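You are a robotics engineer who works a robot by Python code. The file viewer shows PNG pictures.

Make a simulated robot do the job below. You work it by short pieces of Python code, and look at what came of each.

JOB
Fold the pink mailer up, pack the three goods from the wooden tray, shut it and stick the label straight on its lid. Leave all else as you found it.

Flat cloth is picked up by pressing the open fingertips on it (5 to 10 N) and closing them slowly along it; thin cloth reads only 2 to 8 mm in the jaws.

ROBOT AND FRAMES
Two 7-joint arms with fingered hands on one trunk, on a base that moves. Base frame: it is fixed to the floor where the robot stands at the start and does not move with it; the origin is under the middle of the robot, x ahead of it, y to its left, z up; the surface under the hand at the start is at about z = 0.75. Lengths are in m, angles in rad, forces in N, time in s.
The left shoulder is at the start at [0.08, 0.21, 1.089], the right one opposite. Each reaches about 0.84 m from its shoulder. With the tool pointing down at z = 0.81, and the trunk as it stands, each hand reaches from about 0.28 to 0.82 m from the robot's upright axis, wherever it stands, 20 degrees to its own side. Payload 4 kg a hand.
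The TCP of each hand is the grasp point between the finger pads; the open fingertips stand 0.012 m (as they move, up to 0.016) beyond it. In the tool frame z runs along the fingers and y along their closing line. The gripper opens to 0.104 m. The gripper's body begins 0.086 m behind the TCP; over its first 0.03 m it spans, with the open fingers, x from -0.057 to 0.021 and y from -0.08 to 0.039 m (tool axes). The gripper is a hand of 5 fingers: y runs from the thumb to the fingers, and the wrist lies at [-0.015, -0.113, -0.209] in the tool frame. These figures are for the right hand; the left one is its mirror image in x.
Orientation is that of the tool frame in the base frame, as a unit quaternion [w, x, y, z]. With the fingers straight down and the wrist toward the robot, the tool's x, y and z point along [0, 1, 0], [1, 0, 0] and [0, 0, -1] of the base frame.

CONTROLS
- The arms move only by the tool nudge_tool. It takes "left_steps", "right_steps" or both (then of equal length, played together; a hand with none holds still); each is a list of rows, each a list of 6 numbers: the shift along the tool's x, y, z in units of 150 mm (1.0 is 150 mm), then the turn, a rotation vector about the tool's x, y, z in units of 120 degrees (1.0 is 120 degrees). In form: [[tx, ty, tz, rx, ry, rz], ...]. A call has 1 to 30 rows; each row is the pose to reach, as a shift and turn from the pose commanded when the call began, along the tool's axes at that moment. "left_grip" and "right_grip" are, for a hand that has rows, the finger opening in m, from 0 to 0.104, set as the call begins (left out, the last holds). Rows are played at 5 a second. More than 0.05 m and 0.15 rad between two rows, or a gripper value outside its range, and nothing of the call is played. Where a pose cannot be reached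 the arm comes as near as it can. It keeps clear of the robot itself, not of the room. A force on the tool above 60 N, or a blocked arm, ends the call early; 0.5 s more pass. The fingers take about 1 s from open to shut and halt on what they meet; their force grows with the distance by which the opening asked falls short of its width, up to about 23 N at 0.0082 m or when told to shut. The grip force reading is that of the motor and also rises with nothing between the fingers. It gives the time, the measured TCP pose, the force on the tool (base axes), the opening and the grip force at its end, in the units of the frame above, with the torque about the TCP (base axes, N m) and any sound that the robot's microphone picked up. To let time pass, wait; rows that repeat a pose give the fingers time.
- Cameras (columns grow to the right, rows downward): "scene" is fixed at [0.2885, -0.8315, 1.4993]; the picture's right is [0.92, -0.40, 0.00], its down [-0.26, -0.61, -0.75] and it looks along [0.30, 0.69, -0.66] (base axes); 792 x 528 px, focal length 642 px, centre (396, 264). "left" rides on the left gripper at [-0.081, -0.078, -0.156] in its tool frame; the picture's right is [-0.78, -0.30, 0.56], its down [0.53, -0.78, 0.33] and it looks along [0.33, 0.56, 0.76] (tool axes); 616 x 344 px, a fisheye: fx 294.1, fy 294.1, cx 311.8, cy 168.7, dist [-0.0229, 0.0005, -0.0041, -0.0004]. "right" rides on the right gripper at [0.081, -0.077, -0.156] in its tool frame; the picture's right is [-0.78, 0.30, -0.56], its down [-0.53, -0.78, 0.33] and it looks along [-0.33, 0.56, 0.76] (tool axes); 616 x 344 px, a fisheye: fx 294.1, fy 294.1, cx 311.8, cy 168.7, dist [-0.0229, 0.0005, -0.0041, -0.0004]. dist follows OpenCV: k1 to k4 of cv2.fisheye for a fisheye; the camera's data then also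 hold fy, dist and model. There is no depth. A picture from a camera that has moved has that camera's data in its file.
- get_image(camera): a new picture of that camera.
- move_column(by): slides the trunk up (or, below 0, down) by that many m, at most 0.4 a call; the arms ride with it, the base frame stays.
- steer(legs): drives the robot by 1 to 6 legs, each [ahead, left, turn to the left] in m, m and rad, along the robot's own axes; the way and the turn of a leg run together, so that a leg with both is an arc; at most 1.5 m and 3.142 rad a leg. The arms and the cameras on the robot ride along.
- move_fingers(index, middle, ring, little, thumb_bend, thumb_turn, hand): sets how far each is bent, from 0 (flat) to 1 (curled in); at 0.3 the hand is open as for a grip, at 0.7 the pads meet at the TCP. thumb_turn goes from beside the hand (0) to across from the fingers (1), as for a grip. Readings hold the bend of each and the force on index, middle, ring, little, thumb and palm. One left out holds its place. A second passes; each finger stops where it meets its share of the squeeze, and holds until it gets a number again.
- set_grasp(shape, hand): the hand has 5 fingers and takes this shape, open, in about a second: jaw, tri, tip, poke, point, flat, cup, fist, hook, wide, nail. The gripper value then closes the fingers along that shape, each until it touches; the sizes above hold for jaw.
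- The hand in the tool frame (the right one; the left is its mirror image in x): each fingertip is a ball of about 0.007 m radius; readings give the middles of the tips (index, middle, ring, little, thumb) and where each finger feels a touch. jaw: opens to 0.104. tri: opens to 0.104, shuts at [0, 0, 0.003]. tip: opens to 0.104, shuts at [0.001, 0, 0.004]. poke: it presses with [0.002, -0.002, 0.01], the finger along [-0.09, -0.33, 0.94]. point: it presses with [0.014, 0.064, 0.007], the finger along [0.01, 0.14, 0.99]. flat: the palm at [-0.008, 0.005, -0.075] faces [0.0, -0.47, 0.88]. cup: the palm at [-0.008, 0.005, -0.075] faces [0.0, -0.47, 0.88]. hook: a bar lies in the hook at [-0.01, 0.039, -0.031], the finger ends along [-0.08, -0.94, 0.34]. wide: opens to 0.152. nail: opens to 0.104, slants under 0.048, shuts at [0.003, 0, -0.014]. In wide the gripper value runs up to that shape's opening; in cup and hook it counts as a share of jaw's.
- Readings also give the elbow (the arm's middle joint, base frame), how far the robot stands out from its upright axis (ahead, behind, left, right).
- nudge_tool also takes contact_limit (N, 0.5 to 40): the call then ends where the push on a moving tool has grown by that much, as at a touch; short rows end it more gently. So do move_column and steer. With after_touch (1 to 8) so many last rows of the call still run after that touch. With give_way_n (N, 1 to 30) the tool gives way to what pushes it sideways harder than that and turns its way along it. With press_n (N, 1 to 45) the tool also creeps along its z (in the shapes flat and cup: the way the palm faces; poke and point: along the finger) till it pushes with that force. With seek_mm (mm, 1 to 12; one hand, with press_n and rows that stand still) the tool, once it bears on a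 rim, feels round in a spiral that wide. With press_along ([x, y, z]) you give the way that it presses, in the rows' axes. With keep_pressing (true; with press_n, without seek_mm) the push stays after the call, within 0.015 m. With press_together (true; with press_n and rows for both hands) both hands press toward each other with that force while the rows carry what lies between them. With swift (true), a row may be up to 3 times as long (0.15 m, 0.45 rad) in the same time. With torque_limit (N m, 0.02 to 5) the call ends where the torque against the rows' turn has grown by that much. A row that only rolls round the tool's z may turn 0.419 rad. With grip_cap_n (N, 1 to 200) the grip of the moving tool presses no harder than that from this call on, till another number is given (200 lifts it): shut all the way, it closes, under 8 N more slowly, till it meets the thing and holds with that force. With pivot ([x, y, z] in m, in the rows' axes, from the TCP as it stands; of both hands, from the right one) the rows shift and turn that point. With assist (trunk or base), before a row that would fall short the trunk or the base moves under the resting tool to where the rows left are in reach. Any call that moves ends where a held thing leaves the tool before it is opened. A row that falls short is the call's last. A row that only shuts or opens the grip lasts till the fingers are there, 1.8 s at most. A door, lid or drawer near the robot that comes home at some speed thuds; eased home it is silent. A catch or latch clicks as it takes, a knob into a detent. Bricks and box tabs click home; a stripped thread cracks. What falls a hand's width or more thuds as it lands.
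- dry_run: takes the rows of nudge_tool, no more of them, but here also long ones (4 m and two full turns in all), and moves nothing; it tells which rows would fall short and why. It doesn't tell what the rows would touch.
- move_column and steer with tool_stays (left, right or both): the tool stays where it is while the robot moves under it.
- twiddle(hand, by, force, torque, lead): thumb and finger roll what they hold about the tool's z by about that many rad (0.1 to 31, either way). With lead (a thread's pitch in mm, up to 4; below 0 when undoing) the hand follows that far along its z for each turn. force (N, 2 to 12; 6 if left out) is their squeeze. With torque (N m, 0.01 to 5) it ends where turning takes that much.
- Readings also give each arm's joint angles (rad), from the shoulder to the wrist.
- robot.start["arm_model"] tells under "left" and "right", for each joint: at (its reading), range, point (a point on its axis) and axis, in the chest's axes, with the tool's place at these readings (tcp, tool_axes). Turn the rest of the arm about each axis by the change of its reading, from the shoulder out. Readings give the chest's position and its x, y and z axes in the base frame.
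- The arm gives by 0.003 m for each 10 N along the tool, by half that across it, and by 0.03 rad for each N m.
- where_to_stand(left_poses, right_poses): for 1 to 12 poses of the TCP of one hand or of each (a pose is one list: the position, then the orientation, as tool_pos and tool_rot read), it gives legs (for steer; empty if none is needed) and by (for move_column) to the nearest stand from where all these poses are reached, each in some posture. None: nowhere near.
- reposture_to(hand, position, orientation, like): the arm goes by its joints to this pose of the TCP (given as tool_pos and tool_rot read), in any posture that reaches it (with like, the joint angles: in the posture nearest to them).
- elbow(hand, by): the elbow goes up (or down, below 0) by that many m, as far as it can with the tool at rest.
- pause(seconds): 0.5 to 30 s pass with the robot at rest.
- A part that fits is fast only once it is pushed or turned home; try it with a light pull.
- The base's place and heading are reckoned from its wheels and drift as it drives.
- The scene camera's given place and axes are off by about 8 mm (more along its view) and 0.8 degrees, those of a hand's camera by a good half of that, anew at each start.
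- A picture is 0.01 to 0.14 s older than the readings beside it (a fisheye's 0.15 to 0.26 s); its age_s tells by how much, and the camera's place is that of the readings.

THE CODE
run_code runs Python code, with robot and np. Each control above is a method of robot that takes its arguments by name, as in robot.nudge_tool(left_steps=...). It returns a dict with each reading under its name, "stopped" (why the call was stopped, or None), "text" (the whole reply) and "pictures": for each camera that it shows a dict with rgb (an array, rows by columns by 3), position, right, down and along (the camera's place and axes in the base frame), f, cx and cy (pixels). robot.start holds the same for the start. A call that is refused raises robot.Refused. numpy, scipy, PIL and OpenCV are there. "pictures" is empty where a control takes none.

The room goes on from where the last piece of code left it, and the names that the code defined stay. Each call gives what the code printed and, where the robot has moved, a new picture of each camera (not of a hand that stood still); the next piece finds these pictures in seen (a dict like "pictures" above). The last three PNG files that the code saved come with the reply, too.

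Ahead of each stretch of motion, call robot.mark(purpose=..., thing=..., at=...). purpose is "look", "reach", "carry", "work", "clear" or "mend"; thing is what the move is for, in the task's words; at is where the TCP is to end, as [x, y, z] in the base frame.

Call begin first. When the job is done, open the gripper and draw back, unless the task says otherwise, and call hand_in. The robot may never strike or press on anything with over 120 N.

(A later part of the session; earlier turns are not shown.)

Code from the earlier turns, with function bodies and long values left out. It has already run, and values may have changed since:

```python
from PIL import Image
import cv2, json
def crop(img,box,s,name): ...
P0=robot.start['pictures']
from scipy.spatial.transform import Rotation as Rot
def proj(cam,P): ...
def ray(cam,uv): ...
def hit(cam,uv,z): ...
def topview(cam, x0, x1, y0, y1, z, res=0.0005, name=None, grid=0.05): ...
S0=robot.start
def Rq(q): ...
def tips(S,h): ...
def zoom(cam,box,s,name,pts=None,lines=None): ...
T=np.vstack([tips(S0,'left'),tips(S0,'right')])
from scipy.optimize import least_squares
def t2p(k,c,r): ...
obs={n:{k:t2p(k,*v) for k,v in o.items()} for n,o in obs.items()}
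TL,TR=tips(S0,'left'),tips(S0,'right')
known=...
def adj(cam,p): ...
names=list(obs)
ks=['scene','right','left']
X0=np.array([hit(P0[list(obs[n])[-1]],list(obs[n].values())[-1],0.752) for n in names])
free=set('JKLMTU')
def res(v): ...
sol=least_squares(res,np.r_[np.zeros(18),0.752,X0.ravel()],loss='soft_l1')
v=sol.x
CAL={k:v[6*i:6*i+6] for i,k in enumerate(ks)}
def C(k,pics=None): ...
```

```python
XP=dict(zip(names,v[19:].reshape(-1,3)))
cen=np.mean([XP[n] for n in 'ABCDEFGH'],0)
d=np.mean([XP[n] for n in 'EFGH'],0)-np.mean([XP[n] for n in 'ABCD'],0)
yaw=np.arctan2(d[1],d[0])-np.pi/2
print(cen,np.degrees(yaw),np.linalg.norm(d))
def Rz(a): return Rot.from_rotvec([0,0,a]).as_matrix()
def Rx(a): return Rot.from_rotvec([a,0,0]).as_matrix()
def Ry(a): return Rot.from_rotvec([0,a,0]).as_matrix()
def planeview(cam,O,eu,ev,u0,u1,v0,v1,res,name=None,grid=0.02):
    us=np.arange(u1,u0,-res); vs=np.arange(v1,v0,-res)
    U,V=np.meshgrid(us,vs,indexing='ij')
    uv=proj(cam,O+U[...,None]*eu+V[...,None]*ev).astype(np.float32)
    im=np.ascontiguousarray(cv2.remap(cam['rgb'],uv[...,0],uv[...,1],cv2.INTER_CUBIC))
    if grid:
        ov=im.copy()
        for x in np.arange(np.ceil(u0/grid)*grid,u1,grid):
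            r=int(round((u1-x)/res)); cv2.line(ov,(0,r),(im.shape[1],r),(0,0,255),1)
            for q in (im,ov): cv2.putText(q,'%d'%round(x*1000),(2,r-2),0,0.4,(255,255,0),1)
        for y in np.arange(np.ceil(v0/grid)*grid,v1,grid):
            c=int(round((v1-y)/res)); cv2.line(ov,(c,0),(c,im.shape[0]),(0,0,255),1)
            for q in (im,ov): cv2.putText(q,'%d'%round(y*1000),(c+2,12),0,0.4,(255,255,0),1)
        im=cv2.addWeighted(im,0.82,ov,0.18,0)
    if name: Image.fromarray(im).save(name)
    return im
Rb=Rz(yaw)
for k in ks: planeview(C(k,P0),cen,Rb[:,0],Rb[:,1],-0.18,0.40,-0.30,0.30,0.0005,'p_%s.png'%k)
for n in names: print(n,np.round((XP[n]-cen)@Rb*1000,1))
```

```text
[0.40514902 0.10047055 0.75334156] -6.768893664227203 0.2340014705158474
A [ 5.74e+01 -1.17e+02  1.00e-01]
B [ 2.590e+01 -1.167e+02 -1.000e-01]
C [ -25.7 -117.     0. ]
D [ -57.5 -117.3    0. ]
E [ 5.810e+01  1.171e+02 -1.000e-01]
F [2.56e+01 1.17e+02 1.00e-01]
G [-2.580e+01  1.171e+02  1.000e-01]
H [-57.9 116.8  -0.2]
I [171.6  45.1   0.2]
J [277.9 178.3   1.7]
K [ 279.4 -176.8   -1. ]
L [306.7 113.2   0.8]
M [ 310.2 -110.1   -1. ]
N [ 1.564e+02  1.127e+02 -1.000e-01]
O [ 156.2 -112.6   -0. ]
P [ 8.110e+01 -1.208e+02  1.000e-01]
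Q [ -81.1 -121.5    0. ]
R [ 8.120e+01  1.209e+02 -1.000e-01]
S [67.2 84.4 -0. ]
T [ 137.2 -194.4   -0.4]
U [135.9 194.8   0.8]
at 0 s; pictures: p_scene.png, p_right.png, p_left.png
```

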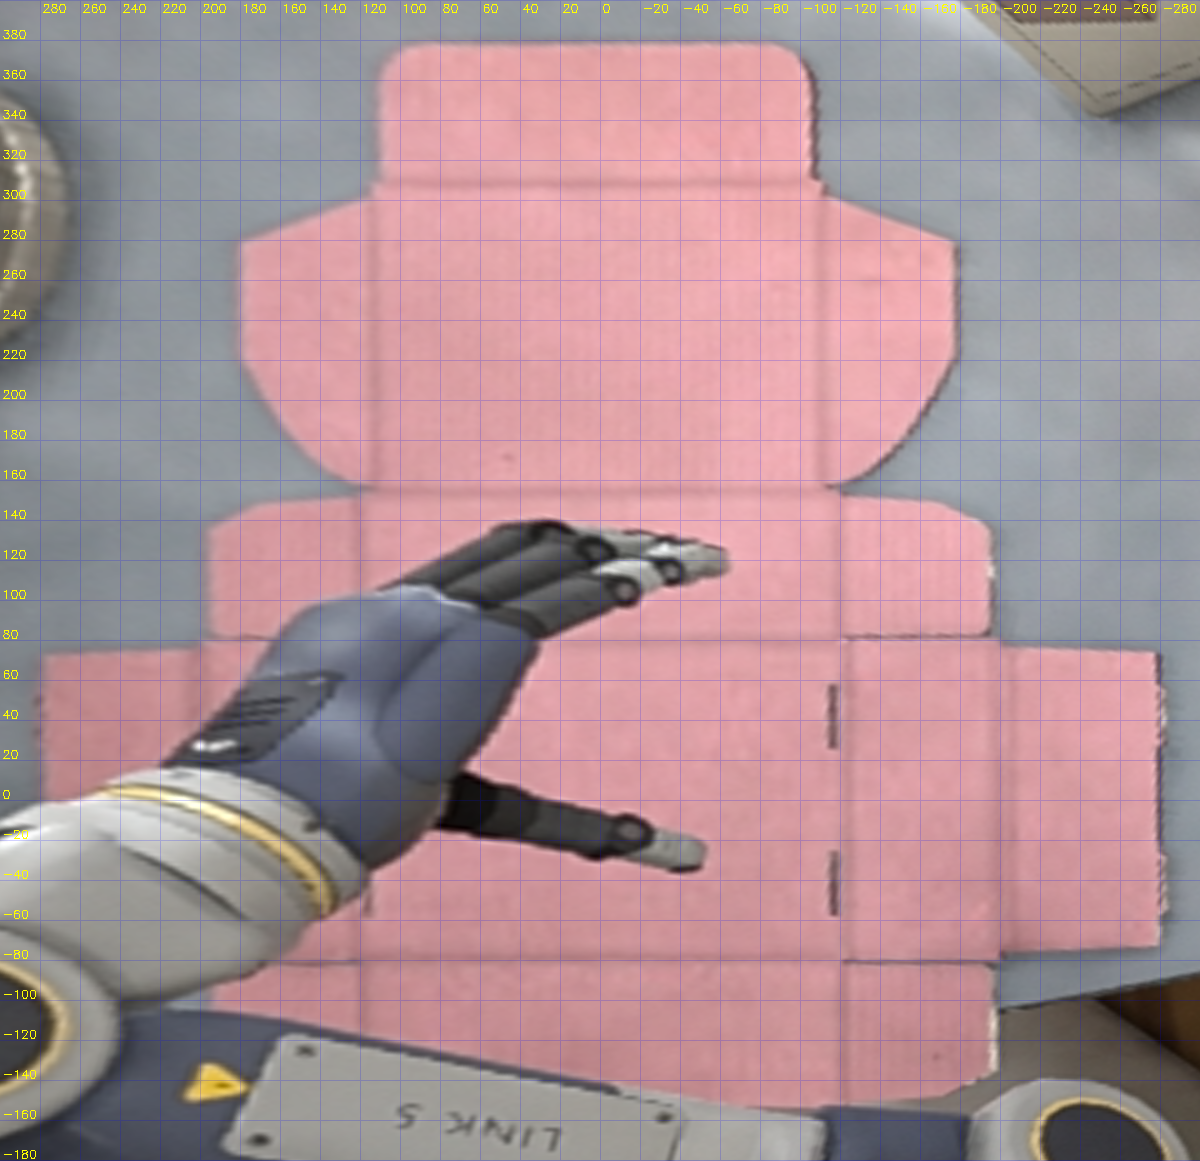

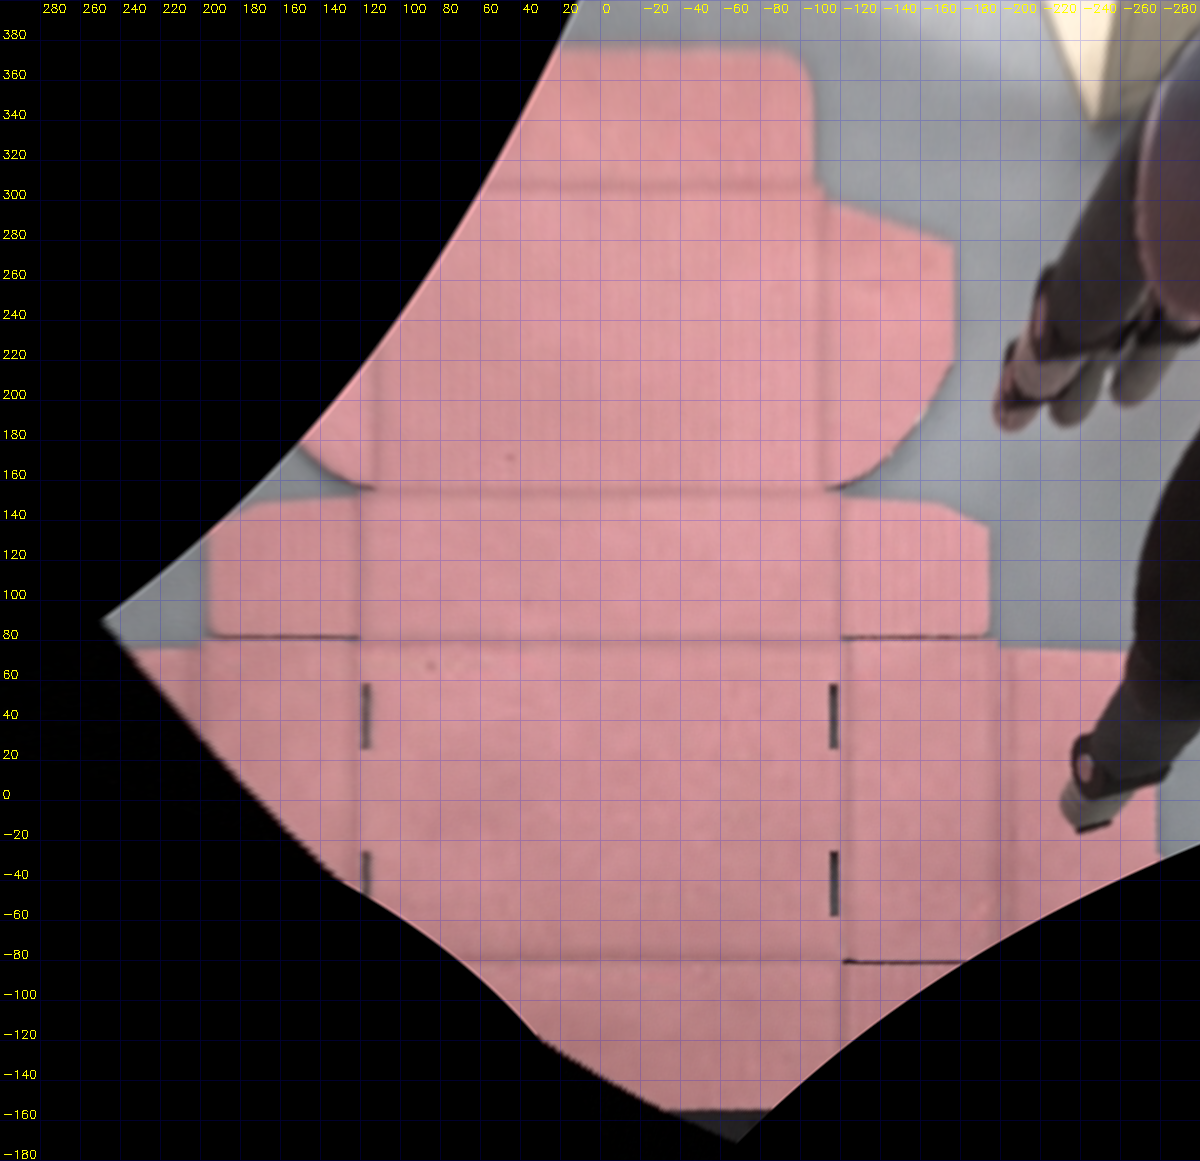

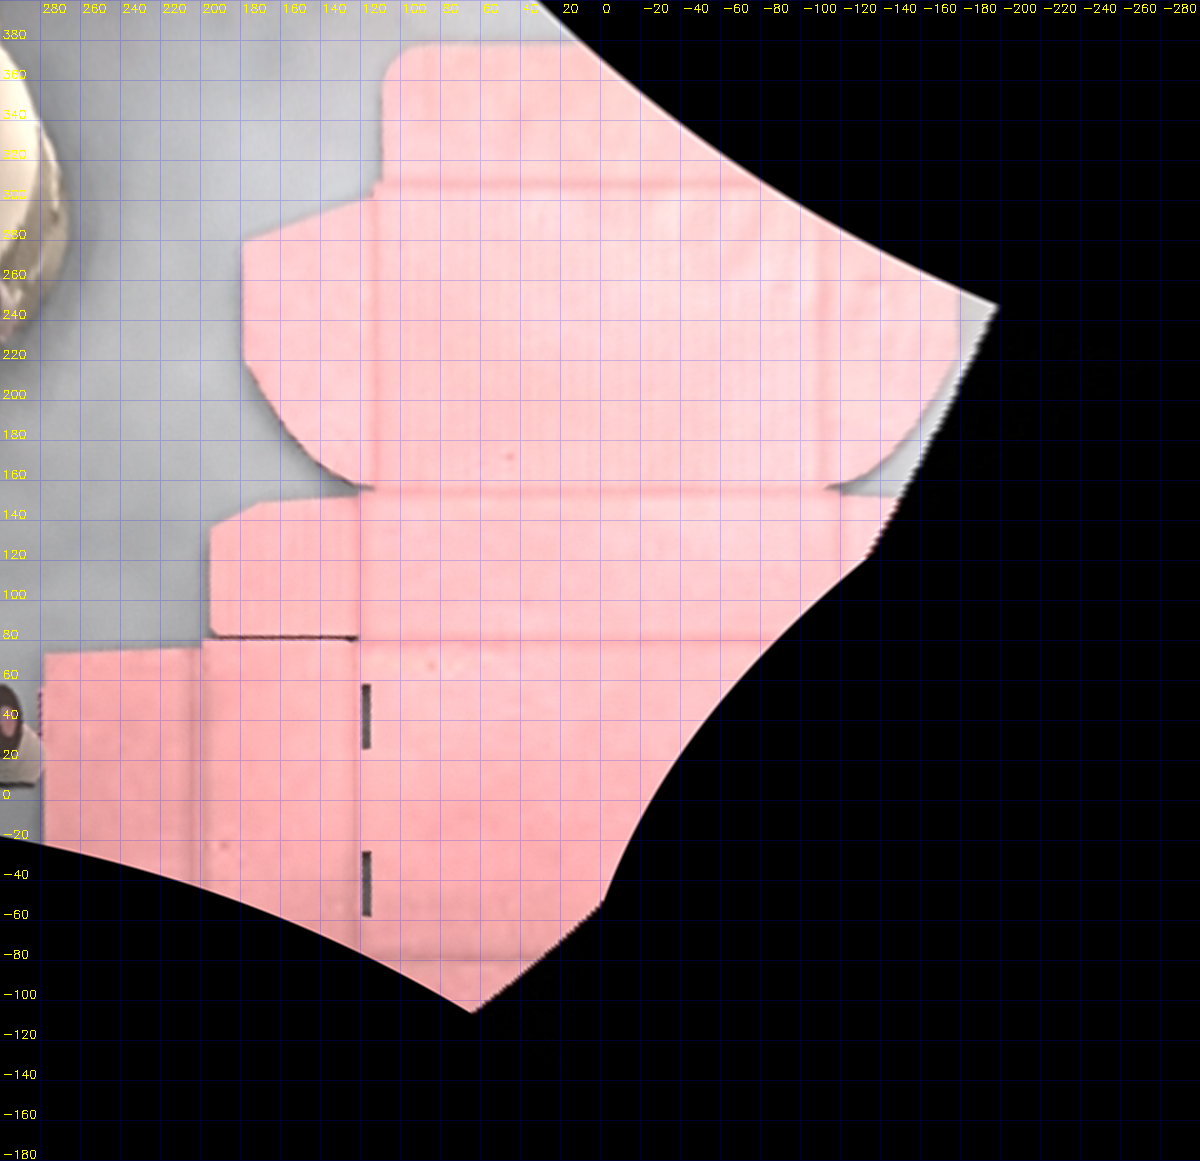

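```python
AM=S0['arm_model']
def fk(h,q,S=None,chest=None):
    m=AM[h]; R=np.eye(3); t=np.zeros(3); pts=[];axs=[]
    for i in range(7):
        p=np.array(m['point'][i]); a=np.array(m['axis'][i]); a=a/np.linalg.norm(a)
        pts.append(R@p+t); axs.append(R@a)
        Ri=Rot.from_rotvec(a*(q[i]-m['at'][i])).as_matrix()
        t=t+R@(p-Ri@p); R=R@Ri
    tcp=R@np.array(m['tcp'])+t; Rt=R@np.array(m['tool_axes']).T
    if chest is None:
        S=S or S0; chest=(np.array(S['chest position']),np.array(S['chest axes']).T)
    c,Rc=chest
    return c+Rc@tcp,Rc@Rt,c+np.array(pts)@Rc.T,np.array(axs)@Rc.T
for h in ('left','right'):
    p,R,pts,ax=fk(h,S0[h+'_joint angles']); print(p,S0[h+'_tool_pos'],'\n',np.round(R,3),'\n',np.round(pts,3))
def ik(h,p,R,q0,chest,w=0.02):
    rng=np.array(AM[h]['range']); q0=np.clip(q0,rng[:,0]+1e-3,rng[:,1]-1e-3)
    def f(q):
        a,b,_,_=fk(h,q,chest=chest)
        return np.r_[(a-p)*10,Rot.from_matrix(b@R.T).as_rotvec()*2,w*(q-q0)]
    s=least_squares(f,q0,bounds=(rng[:,0],rng[:,1]),xtol=1e-4,ftol=1e-5)
    return s.x,np.linalg.norm(s.fun[:3])/10,np.linalg.norm(s.fun[3:6])/2
# side views of the hands in their own y-z plane
for h,x in (('left',-0.006),('right',-0.02)):
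    R=Rq(S0[h+'_tool_rot']); O=np.array(S0[h+'_tool_pos'])+R[:,0]*x
    planeview(C('scene',P0),O,-R[:,2],-R[:,1],-0.03,0.26,-0.12,0.18,0.0003,'h_%s.png'%h)
```

```text
[0.50208297 0.31735534 0.90301724] [0.5042, 0.3152, 0.901] 
 [[-0.001  1.     0.003]
 [ 1.     0.001 -0.   ]
 [-0.     0.003 -1.   ]] 
 [[0.08  0.212 1.159]
 [0.08  0.212 1.089]
 [0.136 0.232 1.021]
 [0.253 0.272 0.85 ]
 [0.285 0.288 0.942]
 [0.388 0.332 1.112]
 [0.43  0.332 1.056]]
[ 0.4174748  -0.07917638  0.87648783] [0.4198, -0.0808, 0.877] 
 [[ 0.     1.     0.002]
 [ 1.    -0.    -0.   ]
 [-0.     0.002 -1.   ]] 
 [[ 0.08  -0.208  1.159]
 [ 0.08  -0.208  1.089]
 [ 0.116 -0.187  1.009]
 [ 0.184 -0.145  0.814]
 [ 0.212 -0.134  0.908]
 [ 0.304 -0.094  1.085]
 [ 0.346 -0.094  1.03 ]]
at 0 s; pictures: h_left.png, h_right.png
```

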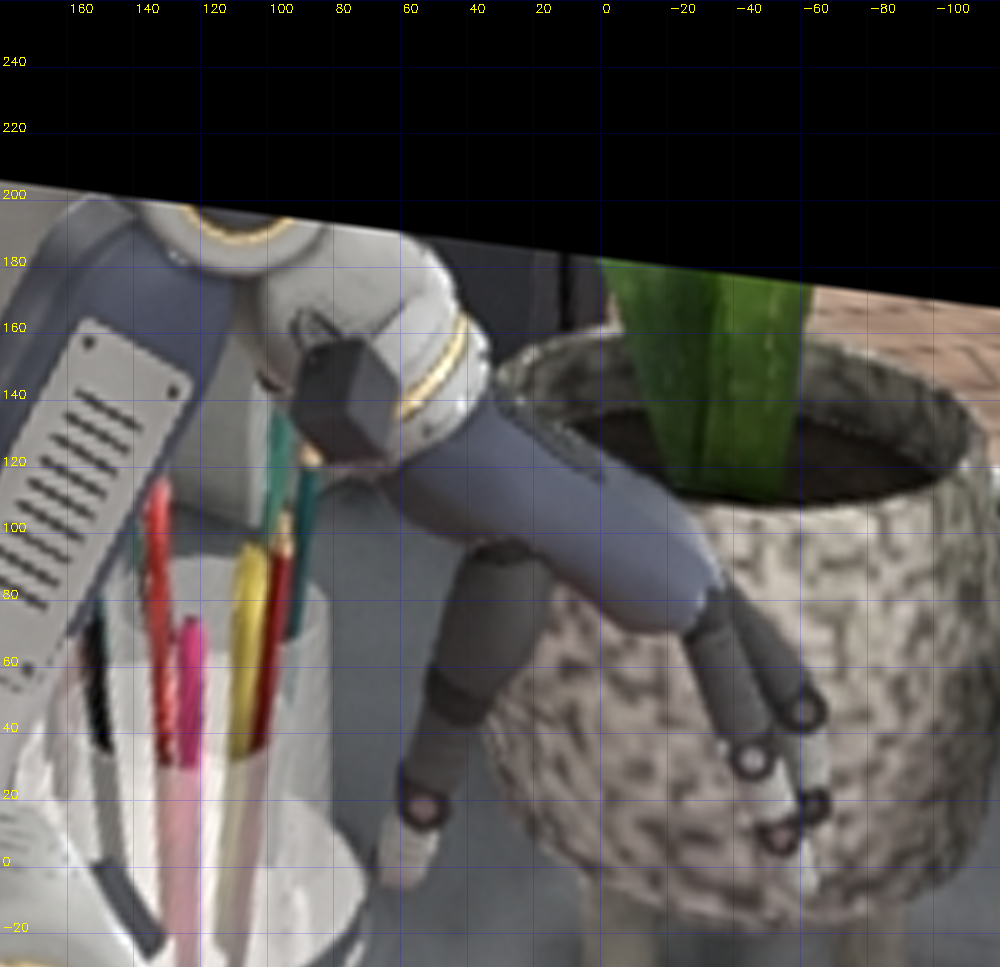

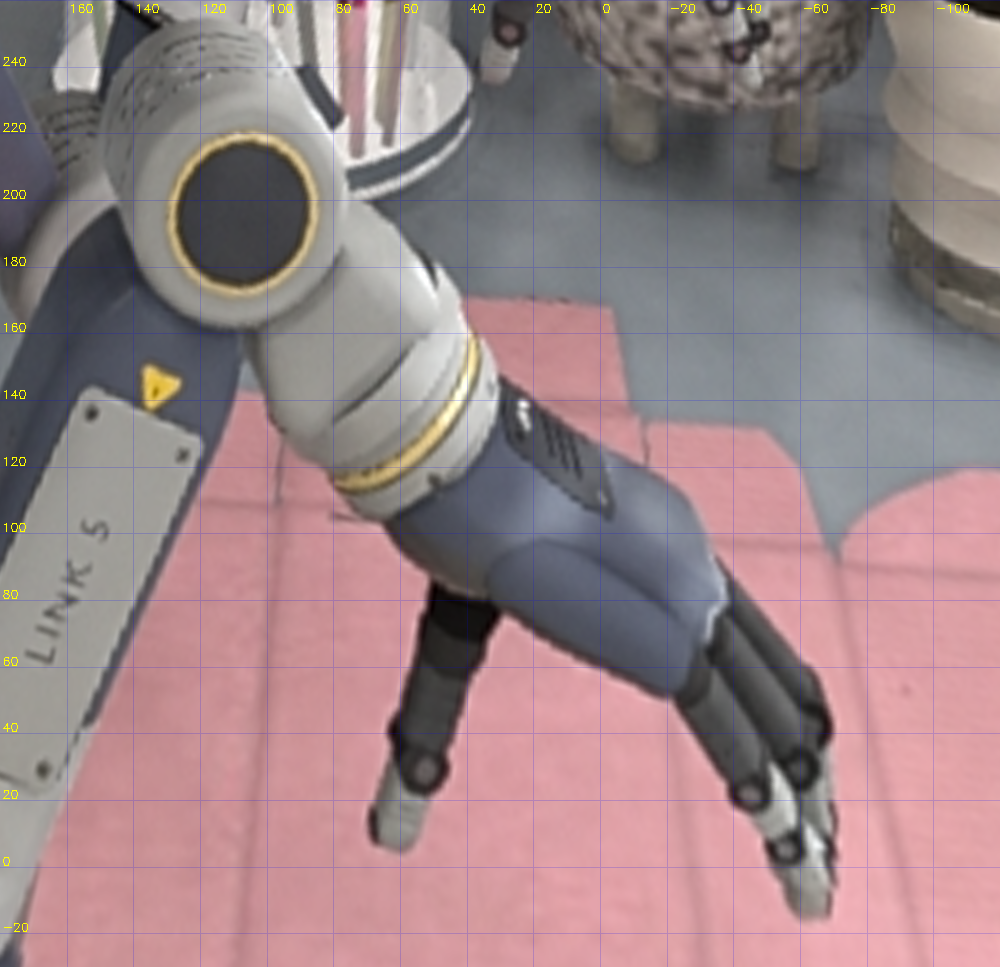

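```python
RD=np.array([[0,1,0],[1,0,0],[0,0,-1.]]).T
rad=np.radians
BOX=dict(c=cen.copy(),yaw=yaw)
def B(u,v,w=0): return BOX['c']+Rz(BOX['yaw'])@np.array([u,v,w])/1000.
def toB(p): return (np.asarray(p)-BOX['c'])@Rz(BOX['yaw'])*1000
def ori(yw,pitch=0,roll=0,box=True): return Rz(rad(yw)+(BOX['yaw'] if box else 0))@Ry(-rad(pitch))@Rx(rad(roll))@RD
def quat(R): q=Rot.from_matrix(R).as_quat(); return [q[3],q[0],q[1],q[2]]
S=dict(S0)
cmd={h:(np.array(S0[h+'_tool_pos']),Rq(S0[h+'_tool_rot'])) for h in ('left','right')}
def meas(h): return np.array(S[h+'_tool_pos']),Rq(S[h+'_tool_rot'])
def ang(A,Bm): return np.linalg.norm(Rot.from_matrix(A.T@Bm).as_rotvec())
def rows(h,poses,ref=None):
    p0,R0=ref or cmd[h]
    return [list(np.r_[R0.T@(p-p0)/0.15,Rot.from_matrix(R0.T@R).as_rotvec()/rad(120)]) for p,R in poses]
from scipy.interpolate import PchipInterpolator
from scipy.spatial.transform import RotationSpline, Slerp
def path(way,dp=0.04,dr=0.13,n=None,ease=True):
    # smooth path through way (list of poses, the first is the start)
    P=np.array([w[0] for w in way]); Rs=Rot.from_matrix(np.array([w[1] for w in way]))
    L=[max(np.linalg.norm(P[i+1]-P[i])/dp,ang(way[i][1],way[i+1][1])/dr,1e-3) for i in range(len(way)-1)]
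    t=np.r_[0,np.cumsum(L)]
    fp=PchipInterpolator(t,P); fr=Slerp(t,Rs)
    m=n or max(2,int(np.ceil(t[-1]+(1.5 if ease else 0))))
    while True:
        vel=np.ones(m)
        if ease and m>=4: vel[0]=vel[-1]=0.4; vel[1]=vel[-2]=0.85
        s=np.minimum(np.cumsum(vel)/vel.sum()*t[-1],t[-1])
        out=[(fp(x),fr(x).as_matrix()) for x in s]
        al=[way[0]]+out
        if all(np.linalg.norm(a[0]-b[0])<0.049 and ang(a[1],b[1])<0.147 for a,b in zip(al[:-1],al[1:])): return out
        if n: raise ValueError('too few rows')
        m+=1
def show(r=None):
    r=r or S
    print('t',r.get('clock'),'stopped:',r.get('stopped'))
    for h in ('left','right'):
        p,R=meas(h); print(h,'B',np.round(toB(p),1),'xyz',np.round(p,4),'F',S[h+'_ft_force'],'gap',S[h+'_finger_gap'],'ff',S[h+'_finger forces'],'elb',S[h+'_elbow'],'err',np.round((p-cmd[h][0])*1000,1),round(ang(R,cmd[h][1]),3))
    for l in r['text'].split('\n'):
        if not any(l.startswith(k+':') for k in S0.keys()): print('  >',l)
def upd(r):
    S.update({k:v for k,v in r.items()}); return r
def resync(h): cmd[h]=meas(h)
def go(left=None,right=None,quiet=False,**kw):
    a={}
    if left is not None: a['left_steps']=rows('left',left)
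    if right is not None: a['right_steps']=rows('right',right)
    r=upd(robot.nudge_tool(**a,**kw))
    for h,ps in (('left',left),('right',right)):
        if ps is None: continue
        p,R=meas(h)
        if r['stopped'] or 'press_n' in kw or 'give_way_n' in kw or np.linalg.norm(p-ps[-1][0])>0.008 or ang(R,ps[-1][1])>0.04:
            Rk=min([q[1] for q in ps],key=lambda x:ang(x,R))
            cmd[h]=(p,Rk if ang(Rk,R)<0.02 else R)
        else: cmd[h]=ps[-1]
    if not quiet: show(r)
    return r
def dry(left=None,right=None):
    a={}
    if left is not None: a['left_steps']=rows('left',left)
    if right is not None: a['right_steps']=rows('right',right)
    print(robot.dry_run(**a)['text'])
tests=[('left','hold',B(10,60,10),ori(-30)),('right','front',B(-150,-90,0),ori(45,15)),('right','front2',B(-50,-70,60),ori(45,15)),
('right','hook',B(280,-150,5),ori(20,15)),('right','hookfar',B(360,-50,5),ori(10,15)),('right','lidtop',B(0,-100,230),ori(20,30)),
('right','scoop',B(0,-275,0),ori(90,15)),('right','pinch',B(0,-120,25),ori(90,0)),('right','tray',np.array([.45,-.52,.77]),ori(-30,0,0,False)),('right','label',np.array([.58,-.39,.83]),ori(10,70,0,False))]
for dz in (0.1,0.17,0.24):
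    ch=(np.array(S0['chest position'])+[0,0,dz],np.array(S0['chest axes']).T); print('dz',dz)
    for h,nm,p,R in tests:
        q,e1,e2=ik(h,p,R,np.array(S0[h+'_joint angles']),ch); pts=fk(h,q,chest=ch)[2]
        print(' ',nm,round(e1,3),round(e2,3),np.round(q,2),'elbow',np.round(pts[3],2),'wrist',np.round(pts[5],2))
```

```text
dz 0.1
  hold 0.0 0.0 [ 0.2  -0.02 -0.1   1.81  0.43 -1.31 -0.76] elbow [0.05 0.21 0.89] wrist [0.34 0.24 0.97]
  front 0.0 0.0 [-0.82 -0.55 -0.21  1.99 -0.58 -0.62  0.61] elbow [-0.03 -0.34  0.94] wrist [ 0.13 -0.08  0.93]
  front2 0.0 0.0 [-0.69 -0.24 -0.03  2.03 -0.06 -0.88  0.07] elbow [ 0.01 -0.27  0.9 ] wrist [ 0.23 -0.08  0.99]
  hook 0.0 0.0 [-0.24  0.54  0.13  1.    0.06 -0.64 -0.16] elbow [ 0.21 -0.17  0.92] wrist [ 0.51 -0.13  0.93]
  hookfar 0.006 0.014 [-0.35  1.11 -0.17  0.03 -0.61 -0.34  0.93] elbow [ 0.32 -0.12  1.04] wrist [ 0.59 -0.02  0.93]
  lidtop 0.0 0.0 [-0.75  0.02 -0.15  2.31 -0.62 -1.3   0.49] elbow [ 0.07 -0.22  0.89] wrist [ 0.2  -0.06  1.11]
  scoop 0.0 0.0 [-0.05  0.14  0.53  1.5   0.81 -1.89 -1.76] elbow [ 0.11 -0.2   0.89] wrist [ 0.37 -0.34  0.93]
  pinch 0.0 0.0 [-0.39  0.19  0.18  1.64  0.57 -1.59 -1.16] elbow [ 0.11 -0.19  0.89] wrist [ 0.39 -0.13  0.99]
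  tray 0.0 0.0 [ 0.38  0.4   0.58  1.41  0.06 -1.16 -0.46] elbow [ 0.18 -0.24  0.91] wrist [ 0.34 -0.48  0.98]
  label 0.0 0.001 [-1.79 -0.64  1.56  0.83  0.26  0.98  0.46] elbow [ 0.1  -0.39  0.95] wrist [ 0.35 -0.45  0.8 ]
dz 0.17
  hold 0.0 0.0 [ 0.2  -0.06 -0.09  1.61  0.47 -1.09 -0.88] elbow [0.04 0.21 0.96] wrist [0.34 0.24 0.97]
  front 0.0 0.001 [-0.66 -0.52 -0.26  1.73 -0.7  -0.39  0.69] elbow [-0.05 -0.31  1.01] wrist [ 0.13 -0.08  0.93]
  front2 0.0 0.0 [-0.72 -0.28 -0.01  1.82 -0.08 -0.63  0.1 ] elbow [ 0.   -0.28  0.98] wrist [ 0.23 -0.08  0.99]
  hook 0.0 0.0 [-0.19  0.56  0.04  0.74  0.12 -0.39 -0.18] elbow [ 0.22 -0.18  0.99] wrist [ 0.51 -0.13  0.93]
  hookfar 0.037 0.053 [-0.34  1.   -0.33  0.03 -0.81 -0.23  1.3 ] elbow [ 0.31 -0.13  1.08] wrist [ 0.56 -0.03  0.94]
  lidtop 0.0 0.0 [-0.76 -0.19 -0.12  2.18 -0.72 -1.02  0.69] elbow [ 0.03 -0.26  0.97] wrist [ 0.2  -0.06  1.11]
  scoop 0.0 0.0 [-0.04  0.14  0.54  1.27  0.77 -1.74 -1.94] elbow [ 0.1  -0.2   0.96] wrist [ 0.37 -0.34  0.93]
  pinch 0.0 0.0 [-0.4   0.14  0.19  1.46  0.59 -1.4  -1.29] elbow [ 0.1  -0.2   0.96] wrist [ 0.39 -0.13  0.99]
  tray 0.0 0.0 [ 0.4   0.36  0.57  1.22  0.11 -0.94 -0.51] elbow [ 0.17 -0.23  0.97] wrist [ 0.34 -0.48  0.98]
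  label 0.0 0.001 [ 0.77  0.51 -0.21  0.31 -0.71  1.32  0.6 ] elbow [ 0.17 -0.3   0.99] wrist [ 0.35 -0.45  0.8 ]
dz 0.24
  hold 0.0 0.0 [ 0.2  -0.04 -0.1   1.36  0.55 -0.89 -1.01] elbow [0.05 0.21 1.03] wrist [0.34 0.24 0.97]
  front 0.0 0.001 [-0.2  -0.51 -0.41  1.44 -0.5  -0.08  0.28] elbow [-0.08 -0.25  1.08] wrist [ 0.13 -0.08  0.93]
  front2 0.0 0.0 [-0.74 -0.26  0.01  1.57 -0.12 -0.41  0.15] elbow [ 0.01 -0.27  1.04] wrist [ 0.23 -0.08  0.99]
  hook 0.0 0.002 [-0.09  0.72 -0.53  0.25  0.14 -0.04  0.29] elbow [ 0.26 -0.2   1.09] wrist [ 0.51 -0.13  0.93]
  hookfar 0.076 0.067 [-0.33  0.91 -0.54  0.03 -1.04 -0.19  1.75] elbow [ 0.3  -0.14  1.13] wrist [ 0.53 -0.05  0.97]
  lidtop 0.0 0.0 [-0.77 -0.29 -0.1   2.   -0.86 -0.82  0.92] elbow [ 0.01 -0.28  1.05] wrist [ 0.2  -0.06  1.11]
  scoop 0.0 0.0 [ 0.01  0.2   0.55  0.97  0.7  -1.59 -2.14] elbow [ 0.12 -0.2   1.03] wrist [ 0.37 -0.34  0.93]
  pinch 0.0 0.0 [-0.4   0.15  0.2   1.22  0.62 -1.21 -1.43] elbow [ 0.1  -0.19  1.03] wrist [ 0.39 -0.13  0.99]
  tray 0.0 0.0 [ 0.48  0.37  0.52  0.96  0.17 -0.71 -0.59] elbow [ 0.17 -0.24  1.04] wrist [ 0.34 -0.48  0.98]
  label 0.019 0.111 [ 0.71  0.58 -0.21  0.03 -0.63  1.34  0.45] elbow [ 0.19 -0.31  1.07] wrist [ 0.34 -0.43  0.83]
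at 0 s; pictures: none, as the robot has not moved
```

```python
robot.mark(purpose='reach',thing='pink mailer',at=[0.24,-0.01,0.75])
r=upd(robot.move_column(by=0.13,tool_stays='both')); show(r)
for h in ('left','right'): resync(h)
r=upd(robot.set_grasp(shape='nail',hand='right')); print(r['text'])
```

```text
t 2.7 stopped: None
left B [ 73.  225.  147.3] xyz [0.5042 0.3153 0.9006] F [-0.3, -0.6, -0.9] gap 0.1038 ff [0.0, 0.0, 0.1, 0.1, 0.1, 0.1] elb [0.1676, 0.2371, 0.9304] err [ 0.   0.1 -0.4] 0.002
right B [  36.1 -178.4  123.4] xyz [ 0.42   -0.0809  0.8767] F [-0.8, -0.4, -1.1] gap 0.1034 ff [0.1, 0.0, 0.1, 0.1, 0.0, 0.0] elb [0.0826, -0.2055, 0.9147] err [ 0.2 -0.1 -0.3] 0.002
clock: 3.6
left_tool_pos: [0.5042, 0.3154, 0.901]
left_tool_rot: [0.0, 0.706, 0.708, -0.001]
left_ft_force: [-0.1, -0.1, -0.2]
left_wrist_torque: [0.05, 0.04, -0.01]
left_finger_gap: 0.1038
left_finger_force: 0.1
left_shape: jaw
left_bend: [0.3, 0.3, 0.3, 0.3, 0.3, 0.97]
left_finger forces: [0.0, 0.1, 0.0, 0.0, 0.0, 0.0]
left_fingertips: [[-0.0063, 0.0576, 0.0033], [0.0106, 0.0594, 0.0045], [0.0276, 0.0597, -0.0004], [0.0436, 0.0568, -0.019], [0.0003, -0.0583, 0.002]]
left_joint angles: [0.337, 0.377, 0.042, 1.773, 0.211, -1.541, -0.321]
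left_elbow: [0.1684, 0.2415, 0.9331]
right_tool_pos: [0.42, -0.0809, 0.8771]
right_tool_rot: [0.0, 0.707, 0.707, -0.001]
right_ft_force: [-0.7, -0.4, 0.0]
right_wrist_torque: [-0.01, 0.0, -0.01]
right_finger_gap: 0.0976
right_finger_force: 0.0
right_shape: nail
right_bend: [0.31, 0.9, 0.93, 0.92, 0.33, 0.97]
right_finger forces: [0.0, 0.0, 0.1, 0.0, 0.0, 0.0]
right_fingertips: [[0.0003, 0.0584, 0.0019], [-0.0094, -0.0039, -0.0432], [-0.0253, -0.0069, -0.0523], [-0.0362, -0.0094, -0.0557], [-0.0002, -0.0594, 0.0022]]
right_joint angles: [-0.559, 0.079, 0.091, 2.023, -0.281, -1.51, 0.396]
right_elbow: [0.0826, -0.2055, 0.9147]
trunk travel left (down, up): [-0.594, 0.246]
robot x, y, heading: [-0.0003, -0.0015, 0.0]
stands out: [0.581, 0.27, 0.378, 0.298]
chest position: [0.002, 0.0012, 1.218]
chest axes: [[1.0, 0.0, -0.0019], [0.0, 1.0, -0.0005], [0.0019, 0.0005, 1.0]]
at 4 s; pictures: scene, right
```

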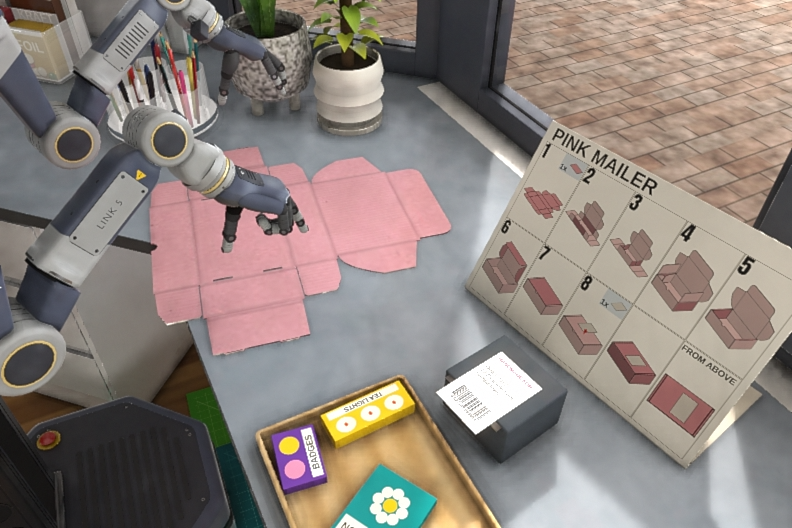

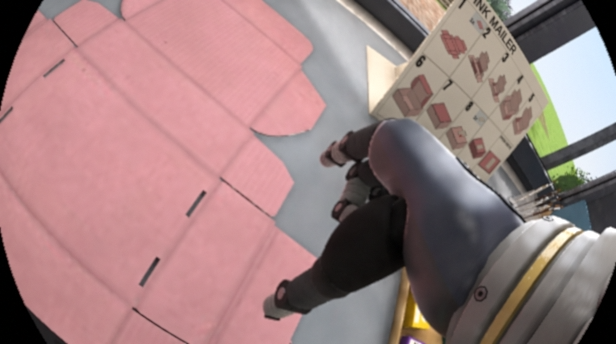

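```python
planeview(C('scene'),cen,Rb[:,0],Rb[:,1],-0.24,0.12,-0.32,0.40,0.0006,'a.png')
for yw,pt in ((45,15),(60,15),(70,15),(30,0)):
    print(yw,pt); dry(left=[(B(10,60,30),ori(-30))]*2,right=[(B(-170,-120,30),ori(yw,pt)),(B(-150,-100,-15),ori(yw,pt))])
```

```text
45 15
every row is in reach
left fingertips at the last pose, as now bent (base frame): [[0.464, 0.119, 0.782], [0.475, 0.132, 0.781], [0.486, 0.145, 0.785], [0.492, 0.159, 0.804], [0.374, 0.194, 0.783]]
right fingertips at the last pose, as now bent (base frame): [[0.288, 0.054, 0.751], [0.236, 0.002, 0.782], [0.242, -0.014, 0.789], [0.247, -0.024, 0.796], [0.198, -0.017, 0.72]]
60 15
every row is in reach
left fingertips at the last pose, as now bent (base frame): [[0.464, 0.119, 0.782], [0.475, 0.132, 0.781], [0.486, 0.145, 0.785], [0.492, 0.159, 0.804], [0.374, 0.194, 0.783]]
right fingertips at the last pose, as now bent (base frame): [[0.277, 0.064, 0.751], [0.241, 0.0, 0.782], [0.251, -0.013, 0.789], [0.258, -0.022, 0.796], [0.209, -0.027, 0.72]]
70 15
every row is in reach
left fingertips at the last pose, as now bent (base frame): [[0.464, 0.119, 0.782], [0.475, 0.132, 0.781], [0.486, 0.145, 0.785], [0.492, 0.159, 0.804], [0.374, 0.194, 0.783]]
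right fingertips at the last pose, as now bent (base frame): [[0.269, 0.069, 0.751], [0.244, 0.0, 0.782], [0.256, -0.011, 0.789], [0.265, -0.019, 0.796], [0.218, -0.032, 0.72]]
30 0
every row is in reach
left fingertips at the last pose, as now bent (base frame): [[0.464, 0.119, 0.782], [0.475, 0.132, 0.781], [0.486, 0.145, 0.785], [0.492, 0.159, 0.804], [0.374, 0.194, 0.783]]
right fingertips at the last pose, as now bent (base frame): [[0.297, 0.042, 0.736], [0.243, 0.009, 0.785], [0.247, -0.007, 0.793], [0.25, -0.018, 0.8], [0.188, -0.005, 0.736]]
at 6 s; pictures: scene, a.png
```

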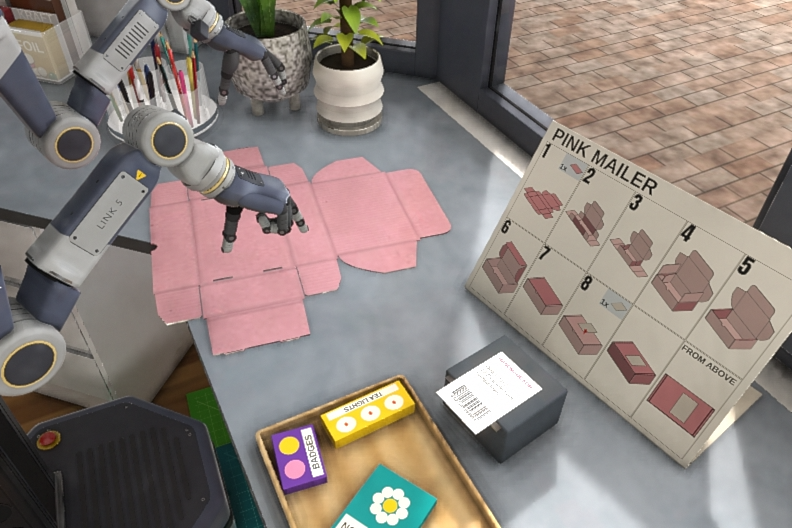

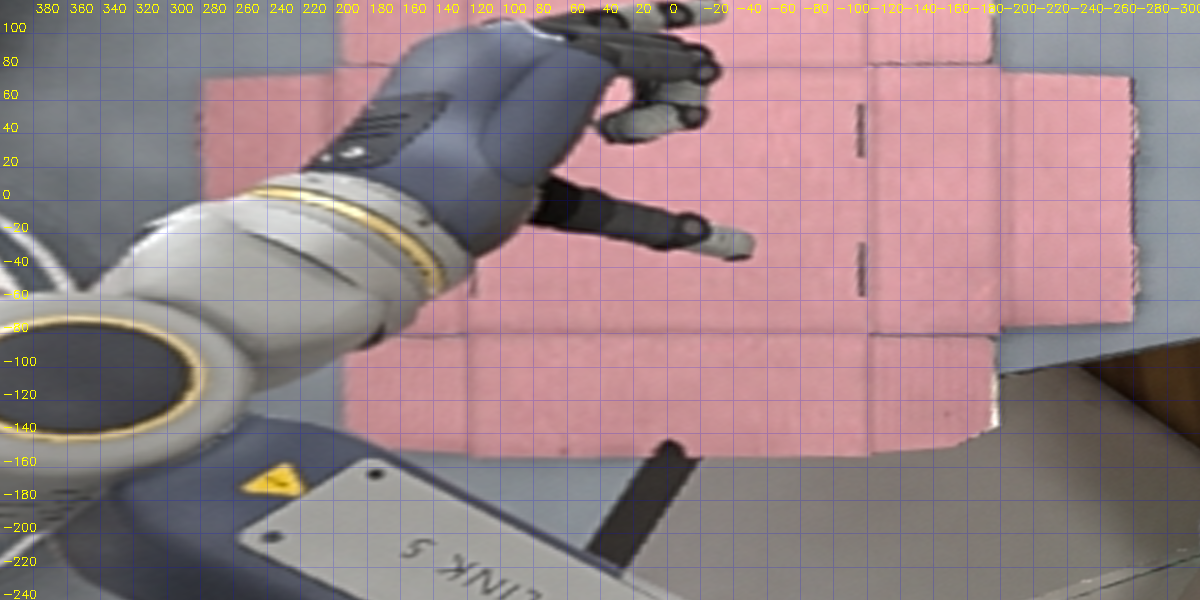

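```python
robot.mark(purpose='reach',thing='pink mailer',at=list(B(-165,-108,25)))
wl=[cmd['left'],(B(35,110,100),ori(-25)),(B(20,65,24),ori(-35))]
wr=[cmd['right'],(B(-100,-150,90),ori(35,12)),(B(-165,-108,25),ori(50,20))]
pl,pr=path(wl,n=11),path(wr,n=11)
r=go(pl,pr,left_grip=0.03,right_grip=0.04)
for h in ('left','right'): print(S[h+'_bend'],S[h+'_fingertips'],'\n',np.round(toB(tips(S,h)),1))
```

```text
t 9.5 stopped: None
left B [19.  63.1 23.7] xyz [0.4315 0.1609 0.777 ] F [-0.5, 0.6, -0.3] gap 0.0321 ff [0.0, 0.0, 0.1, 0.0, 0.0, 0.0] elb [0.0667, 0.2087, 0.9164] err [-1.2 -1.8 -0.3] 0.006
right B [-165.6 -108.2   25.3] xyz [0.2279 0.0125 0.7786] F [0.1, 0.4, -0.1] gap 0.0412 ff [0.1, 0.0, 0.1, 0.0, 0.0, 0.0] elb [-0.0788, -0.3493, 1.0031] err [-0.7 -0.2  0.3] 0.007
  > left joints allow a turn about the tool's z of: [2.967, -2.443]
  > right joints allow a turn about the tool's z of: [0.524, -0.698]
[0.59, 0.59, 0.59, 0.59, 0.58, 1.0] [[-0.0063, 0.022, 0.0035], [0.011, 0.0225, 0.0035], [0.0258, 0.0221, 0.0006], [0.0416, 0.0244, -0.0117], [0.0002, -0.0226, 0.0027]] 
 [[33.4 45.3 20. ]
 [43.8 59.2 20.1]
 [52.  71.5 23.1]
 [62.9 83.1 35.4]
 [ 0.7 76.3 21.1]]
[0.65, 0.93, 0.95, 0.96, 0.43, 1.0] [[0.0005, 0.0273, -0.0143], [-0.0095, -0.0046, -0.0471], [-0.025, -0.0073, -0.0558], [-0.0367, -0.008, -0.0624], [0.0009, -0.0275, -0.0145]] 
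 [[-152.6  -92.2   48.1]
 [-171.4 -130.3   67.8]
 [-163.1 -144.5   75. ]
 [-156.  -154.3   80.8]
 [-186.1 -131.3   29.4]]
at 10 s; pictures: scene, right, left
```

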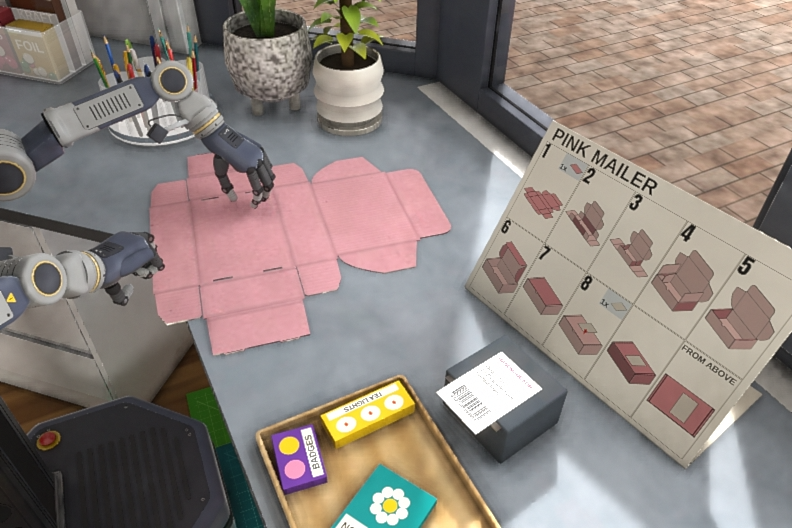

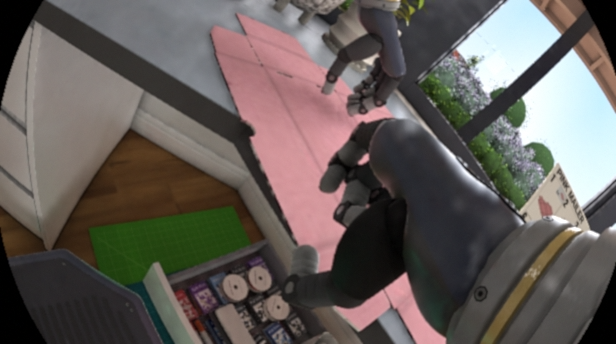

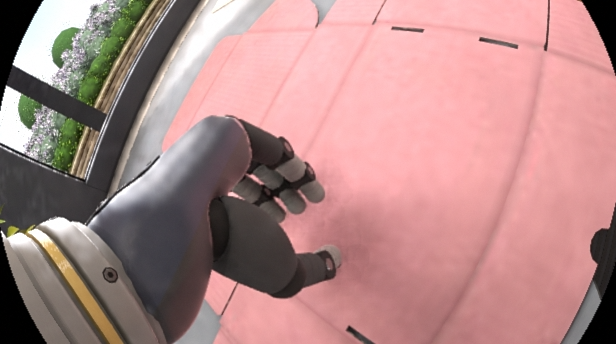

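```python
robot.mark(purpose='work',thing='pink mailer (hold its base down)',at=list(B(20,65,11)))
R=cmd['left'][1]
r=go(left=[(B(20,65,19),R),(B(20,65,16),R),(B(20,65,16),R),(B(20,65,16),R),(B(20,65,16),R)],press_n=8,keep_pressing=True)
print(np.round(toB(tips(S,'left')),1)); print(r['text'][-600:])
def intool(h,cam,uv,x):
    p,R=meas(h); d=R.T@ray(cam,uv); o=R.T@(cam['position']-p); return o+d*(x-o[0])/d[0]
cr=C('right',seen) if 'right' in seen else None
print(intool('right',cr,(290,288),0.009),intool('right',cr,(305,256),0.001))
zoom(cr,(240,100,420,344),5,'a.png',tips(S,'right'))
```

```text
t 11.0 stopped: None
left B [20.5 63.6 11. ] xyz [0.433  0.1612 0.7643] F [1.0, -1.3, 7.8] gap 0.0281 ff [3.3, 0.8, 0.0, 0.0, 3.0, 0.1] elb [0.066, 0.2064, 0.9169] err [0. 0. 0.] 0.008
right B [-166.1 -108.3   25.1] xyz [0.2274 0.0125 0.7784] F [-0.2, -0.6, 0.1] gap 0.0412 ff [0.1, 0.0, 0.1, 0.1, 0.1, 0.0] elb [-0.0788, -0.345, 1.0002] err [-1.2 -0.2  0.1] 0.007
  > left_mean force: [0.1, -0.95, 7.64]
  > left_still pressing with: 8
  > left_touch: [[-0.01, 0.0209, 0.0126], [0.0074, 0.0186, 0.0122], -, -, [-0.0042, -0.0214, 0.0123]]
  > right_mean force: [-0.05, 0.25, -0.12]
  > left joints allow a turn about the tool's z of: [2.967, -2.443]
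[[34.2 45.8  6.6]
 [43.4 60.5  6.5]
 [53.4 72.  10.6]
 [64.3 83.6 23.1]
 [ 5.8 74.1  8.3]]
, 0.0]
right_fingertips: [[0.0005, 0.0273, -0.0143], [-0.0095, -0.0046, -0.0471], [-0.025, -0.0073, -0.0558], [-0.0367, -0.008, -0.0624], [0.0009, -0.0275, -0.0145]]
right_joint angles: [-0.693, -0.707, -0.202, 1.974, -0.508, -0.304, 0.431]
right_elbow: [-0.0788, -0.345, 1.0002]
left joints allow a turn about the tool's z of: [2.967, -2.443]
trunk travel left (down, up): [-0.594, 0.246]
robot x, y, heading: [-0.0003, -0.0015, 0.0]
stands out: [0.5, 0.27, 0.302, 0.421]
chest position: [-0.0012, -0.0005, 1.2178]
chest axes: [[1.0, -0.0001, -0.0003], [0.0001, 1.0, 0.0003], [0.0003, -0.0003, 1.0]]
[ 0.009      -0.04932837 -0.02739554] [ 0.001      -0.02563248 -0.01636063]
at 11 s; pictures: scene, left, a.png
```

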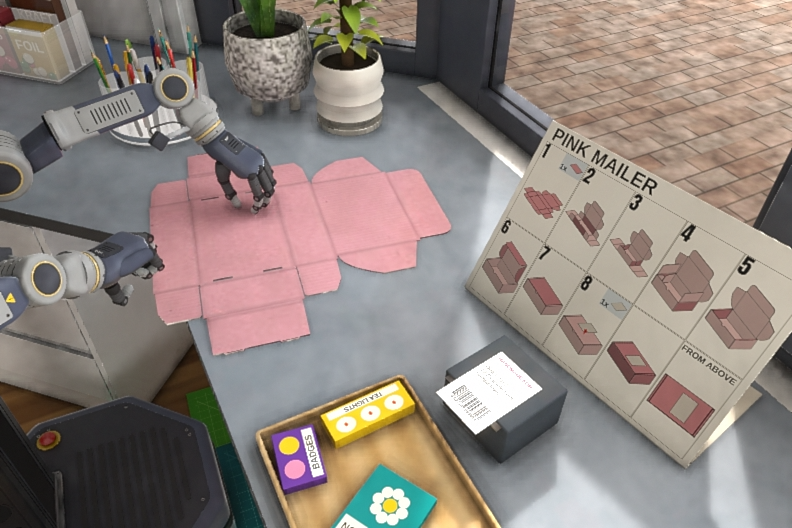

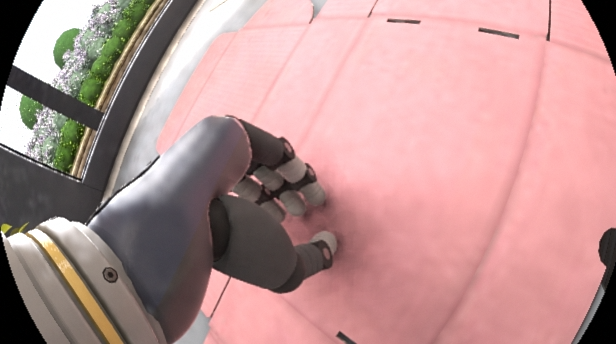

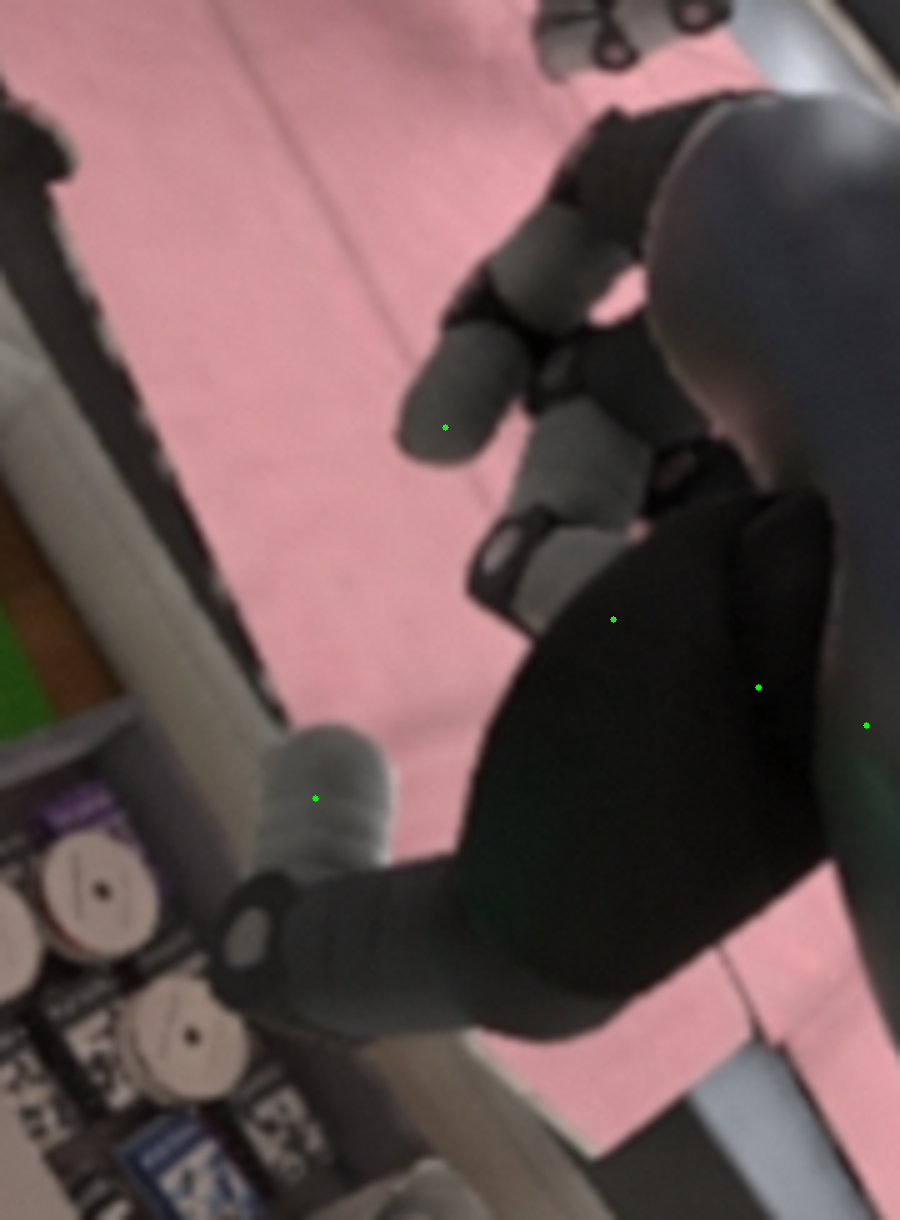

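```python
BOX['c'][2]=0.7522
TH=np.array([0.0009,-0.0275,-0.0145])
def at(pB,R,tip): return (B(*pB)-R@tip,R)
def arcF(th,rho,v,off=8):
    t=rad(th); return (-79-rho*np.cos(t)-off*np.sin(t),v,rho*np.sin(t)-off*np.cos(t))
robot.mark(purpose='work',thing='front wall of the pink mailer',at=list(at(arcF(110,62,-95),ori(50,12),TH)[0]))
w=[cmd['right'],at((-176,-122,-10),ori(52,27),TH),at((-147,-101,-12),ori(52,27),TH)]
p1=path(w,dp=0.015)
w=[p1[-1]]+[at(arcF(t,66 if t<40 else 62,-98),ori(52,27-15*t/110),TH) for t in range(10,111,10)]
p2=path(w,dp=0.012)
print(len(p1),len(p2)); dry(right=p1+p2)
```

```text
7 12
every row is in reach
right fingertips at the last pose, as now bent (base frame): [[0.365, 0.049, 0.824], [0.346, 0.015, 0.849], [0.354, 0.001, 0.857], [0.361, -0.009, 0.863], [0.327, 0.01, 0.813]]
at 11 s; pictures: scene
```

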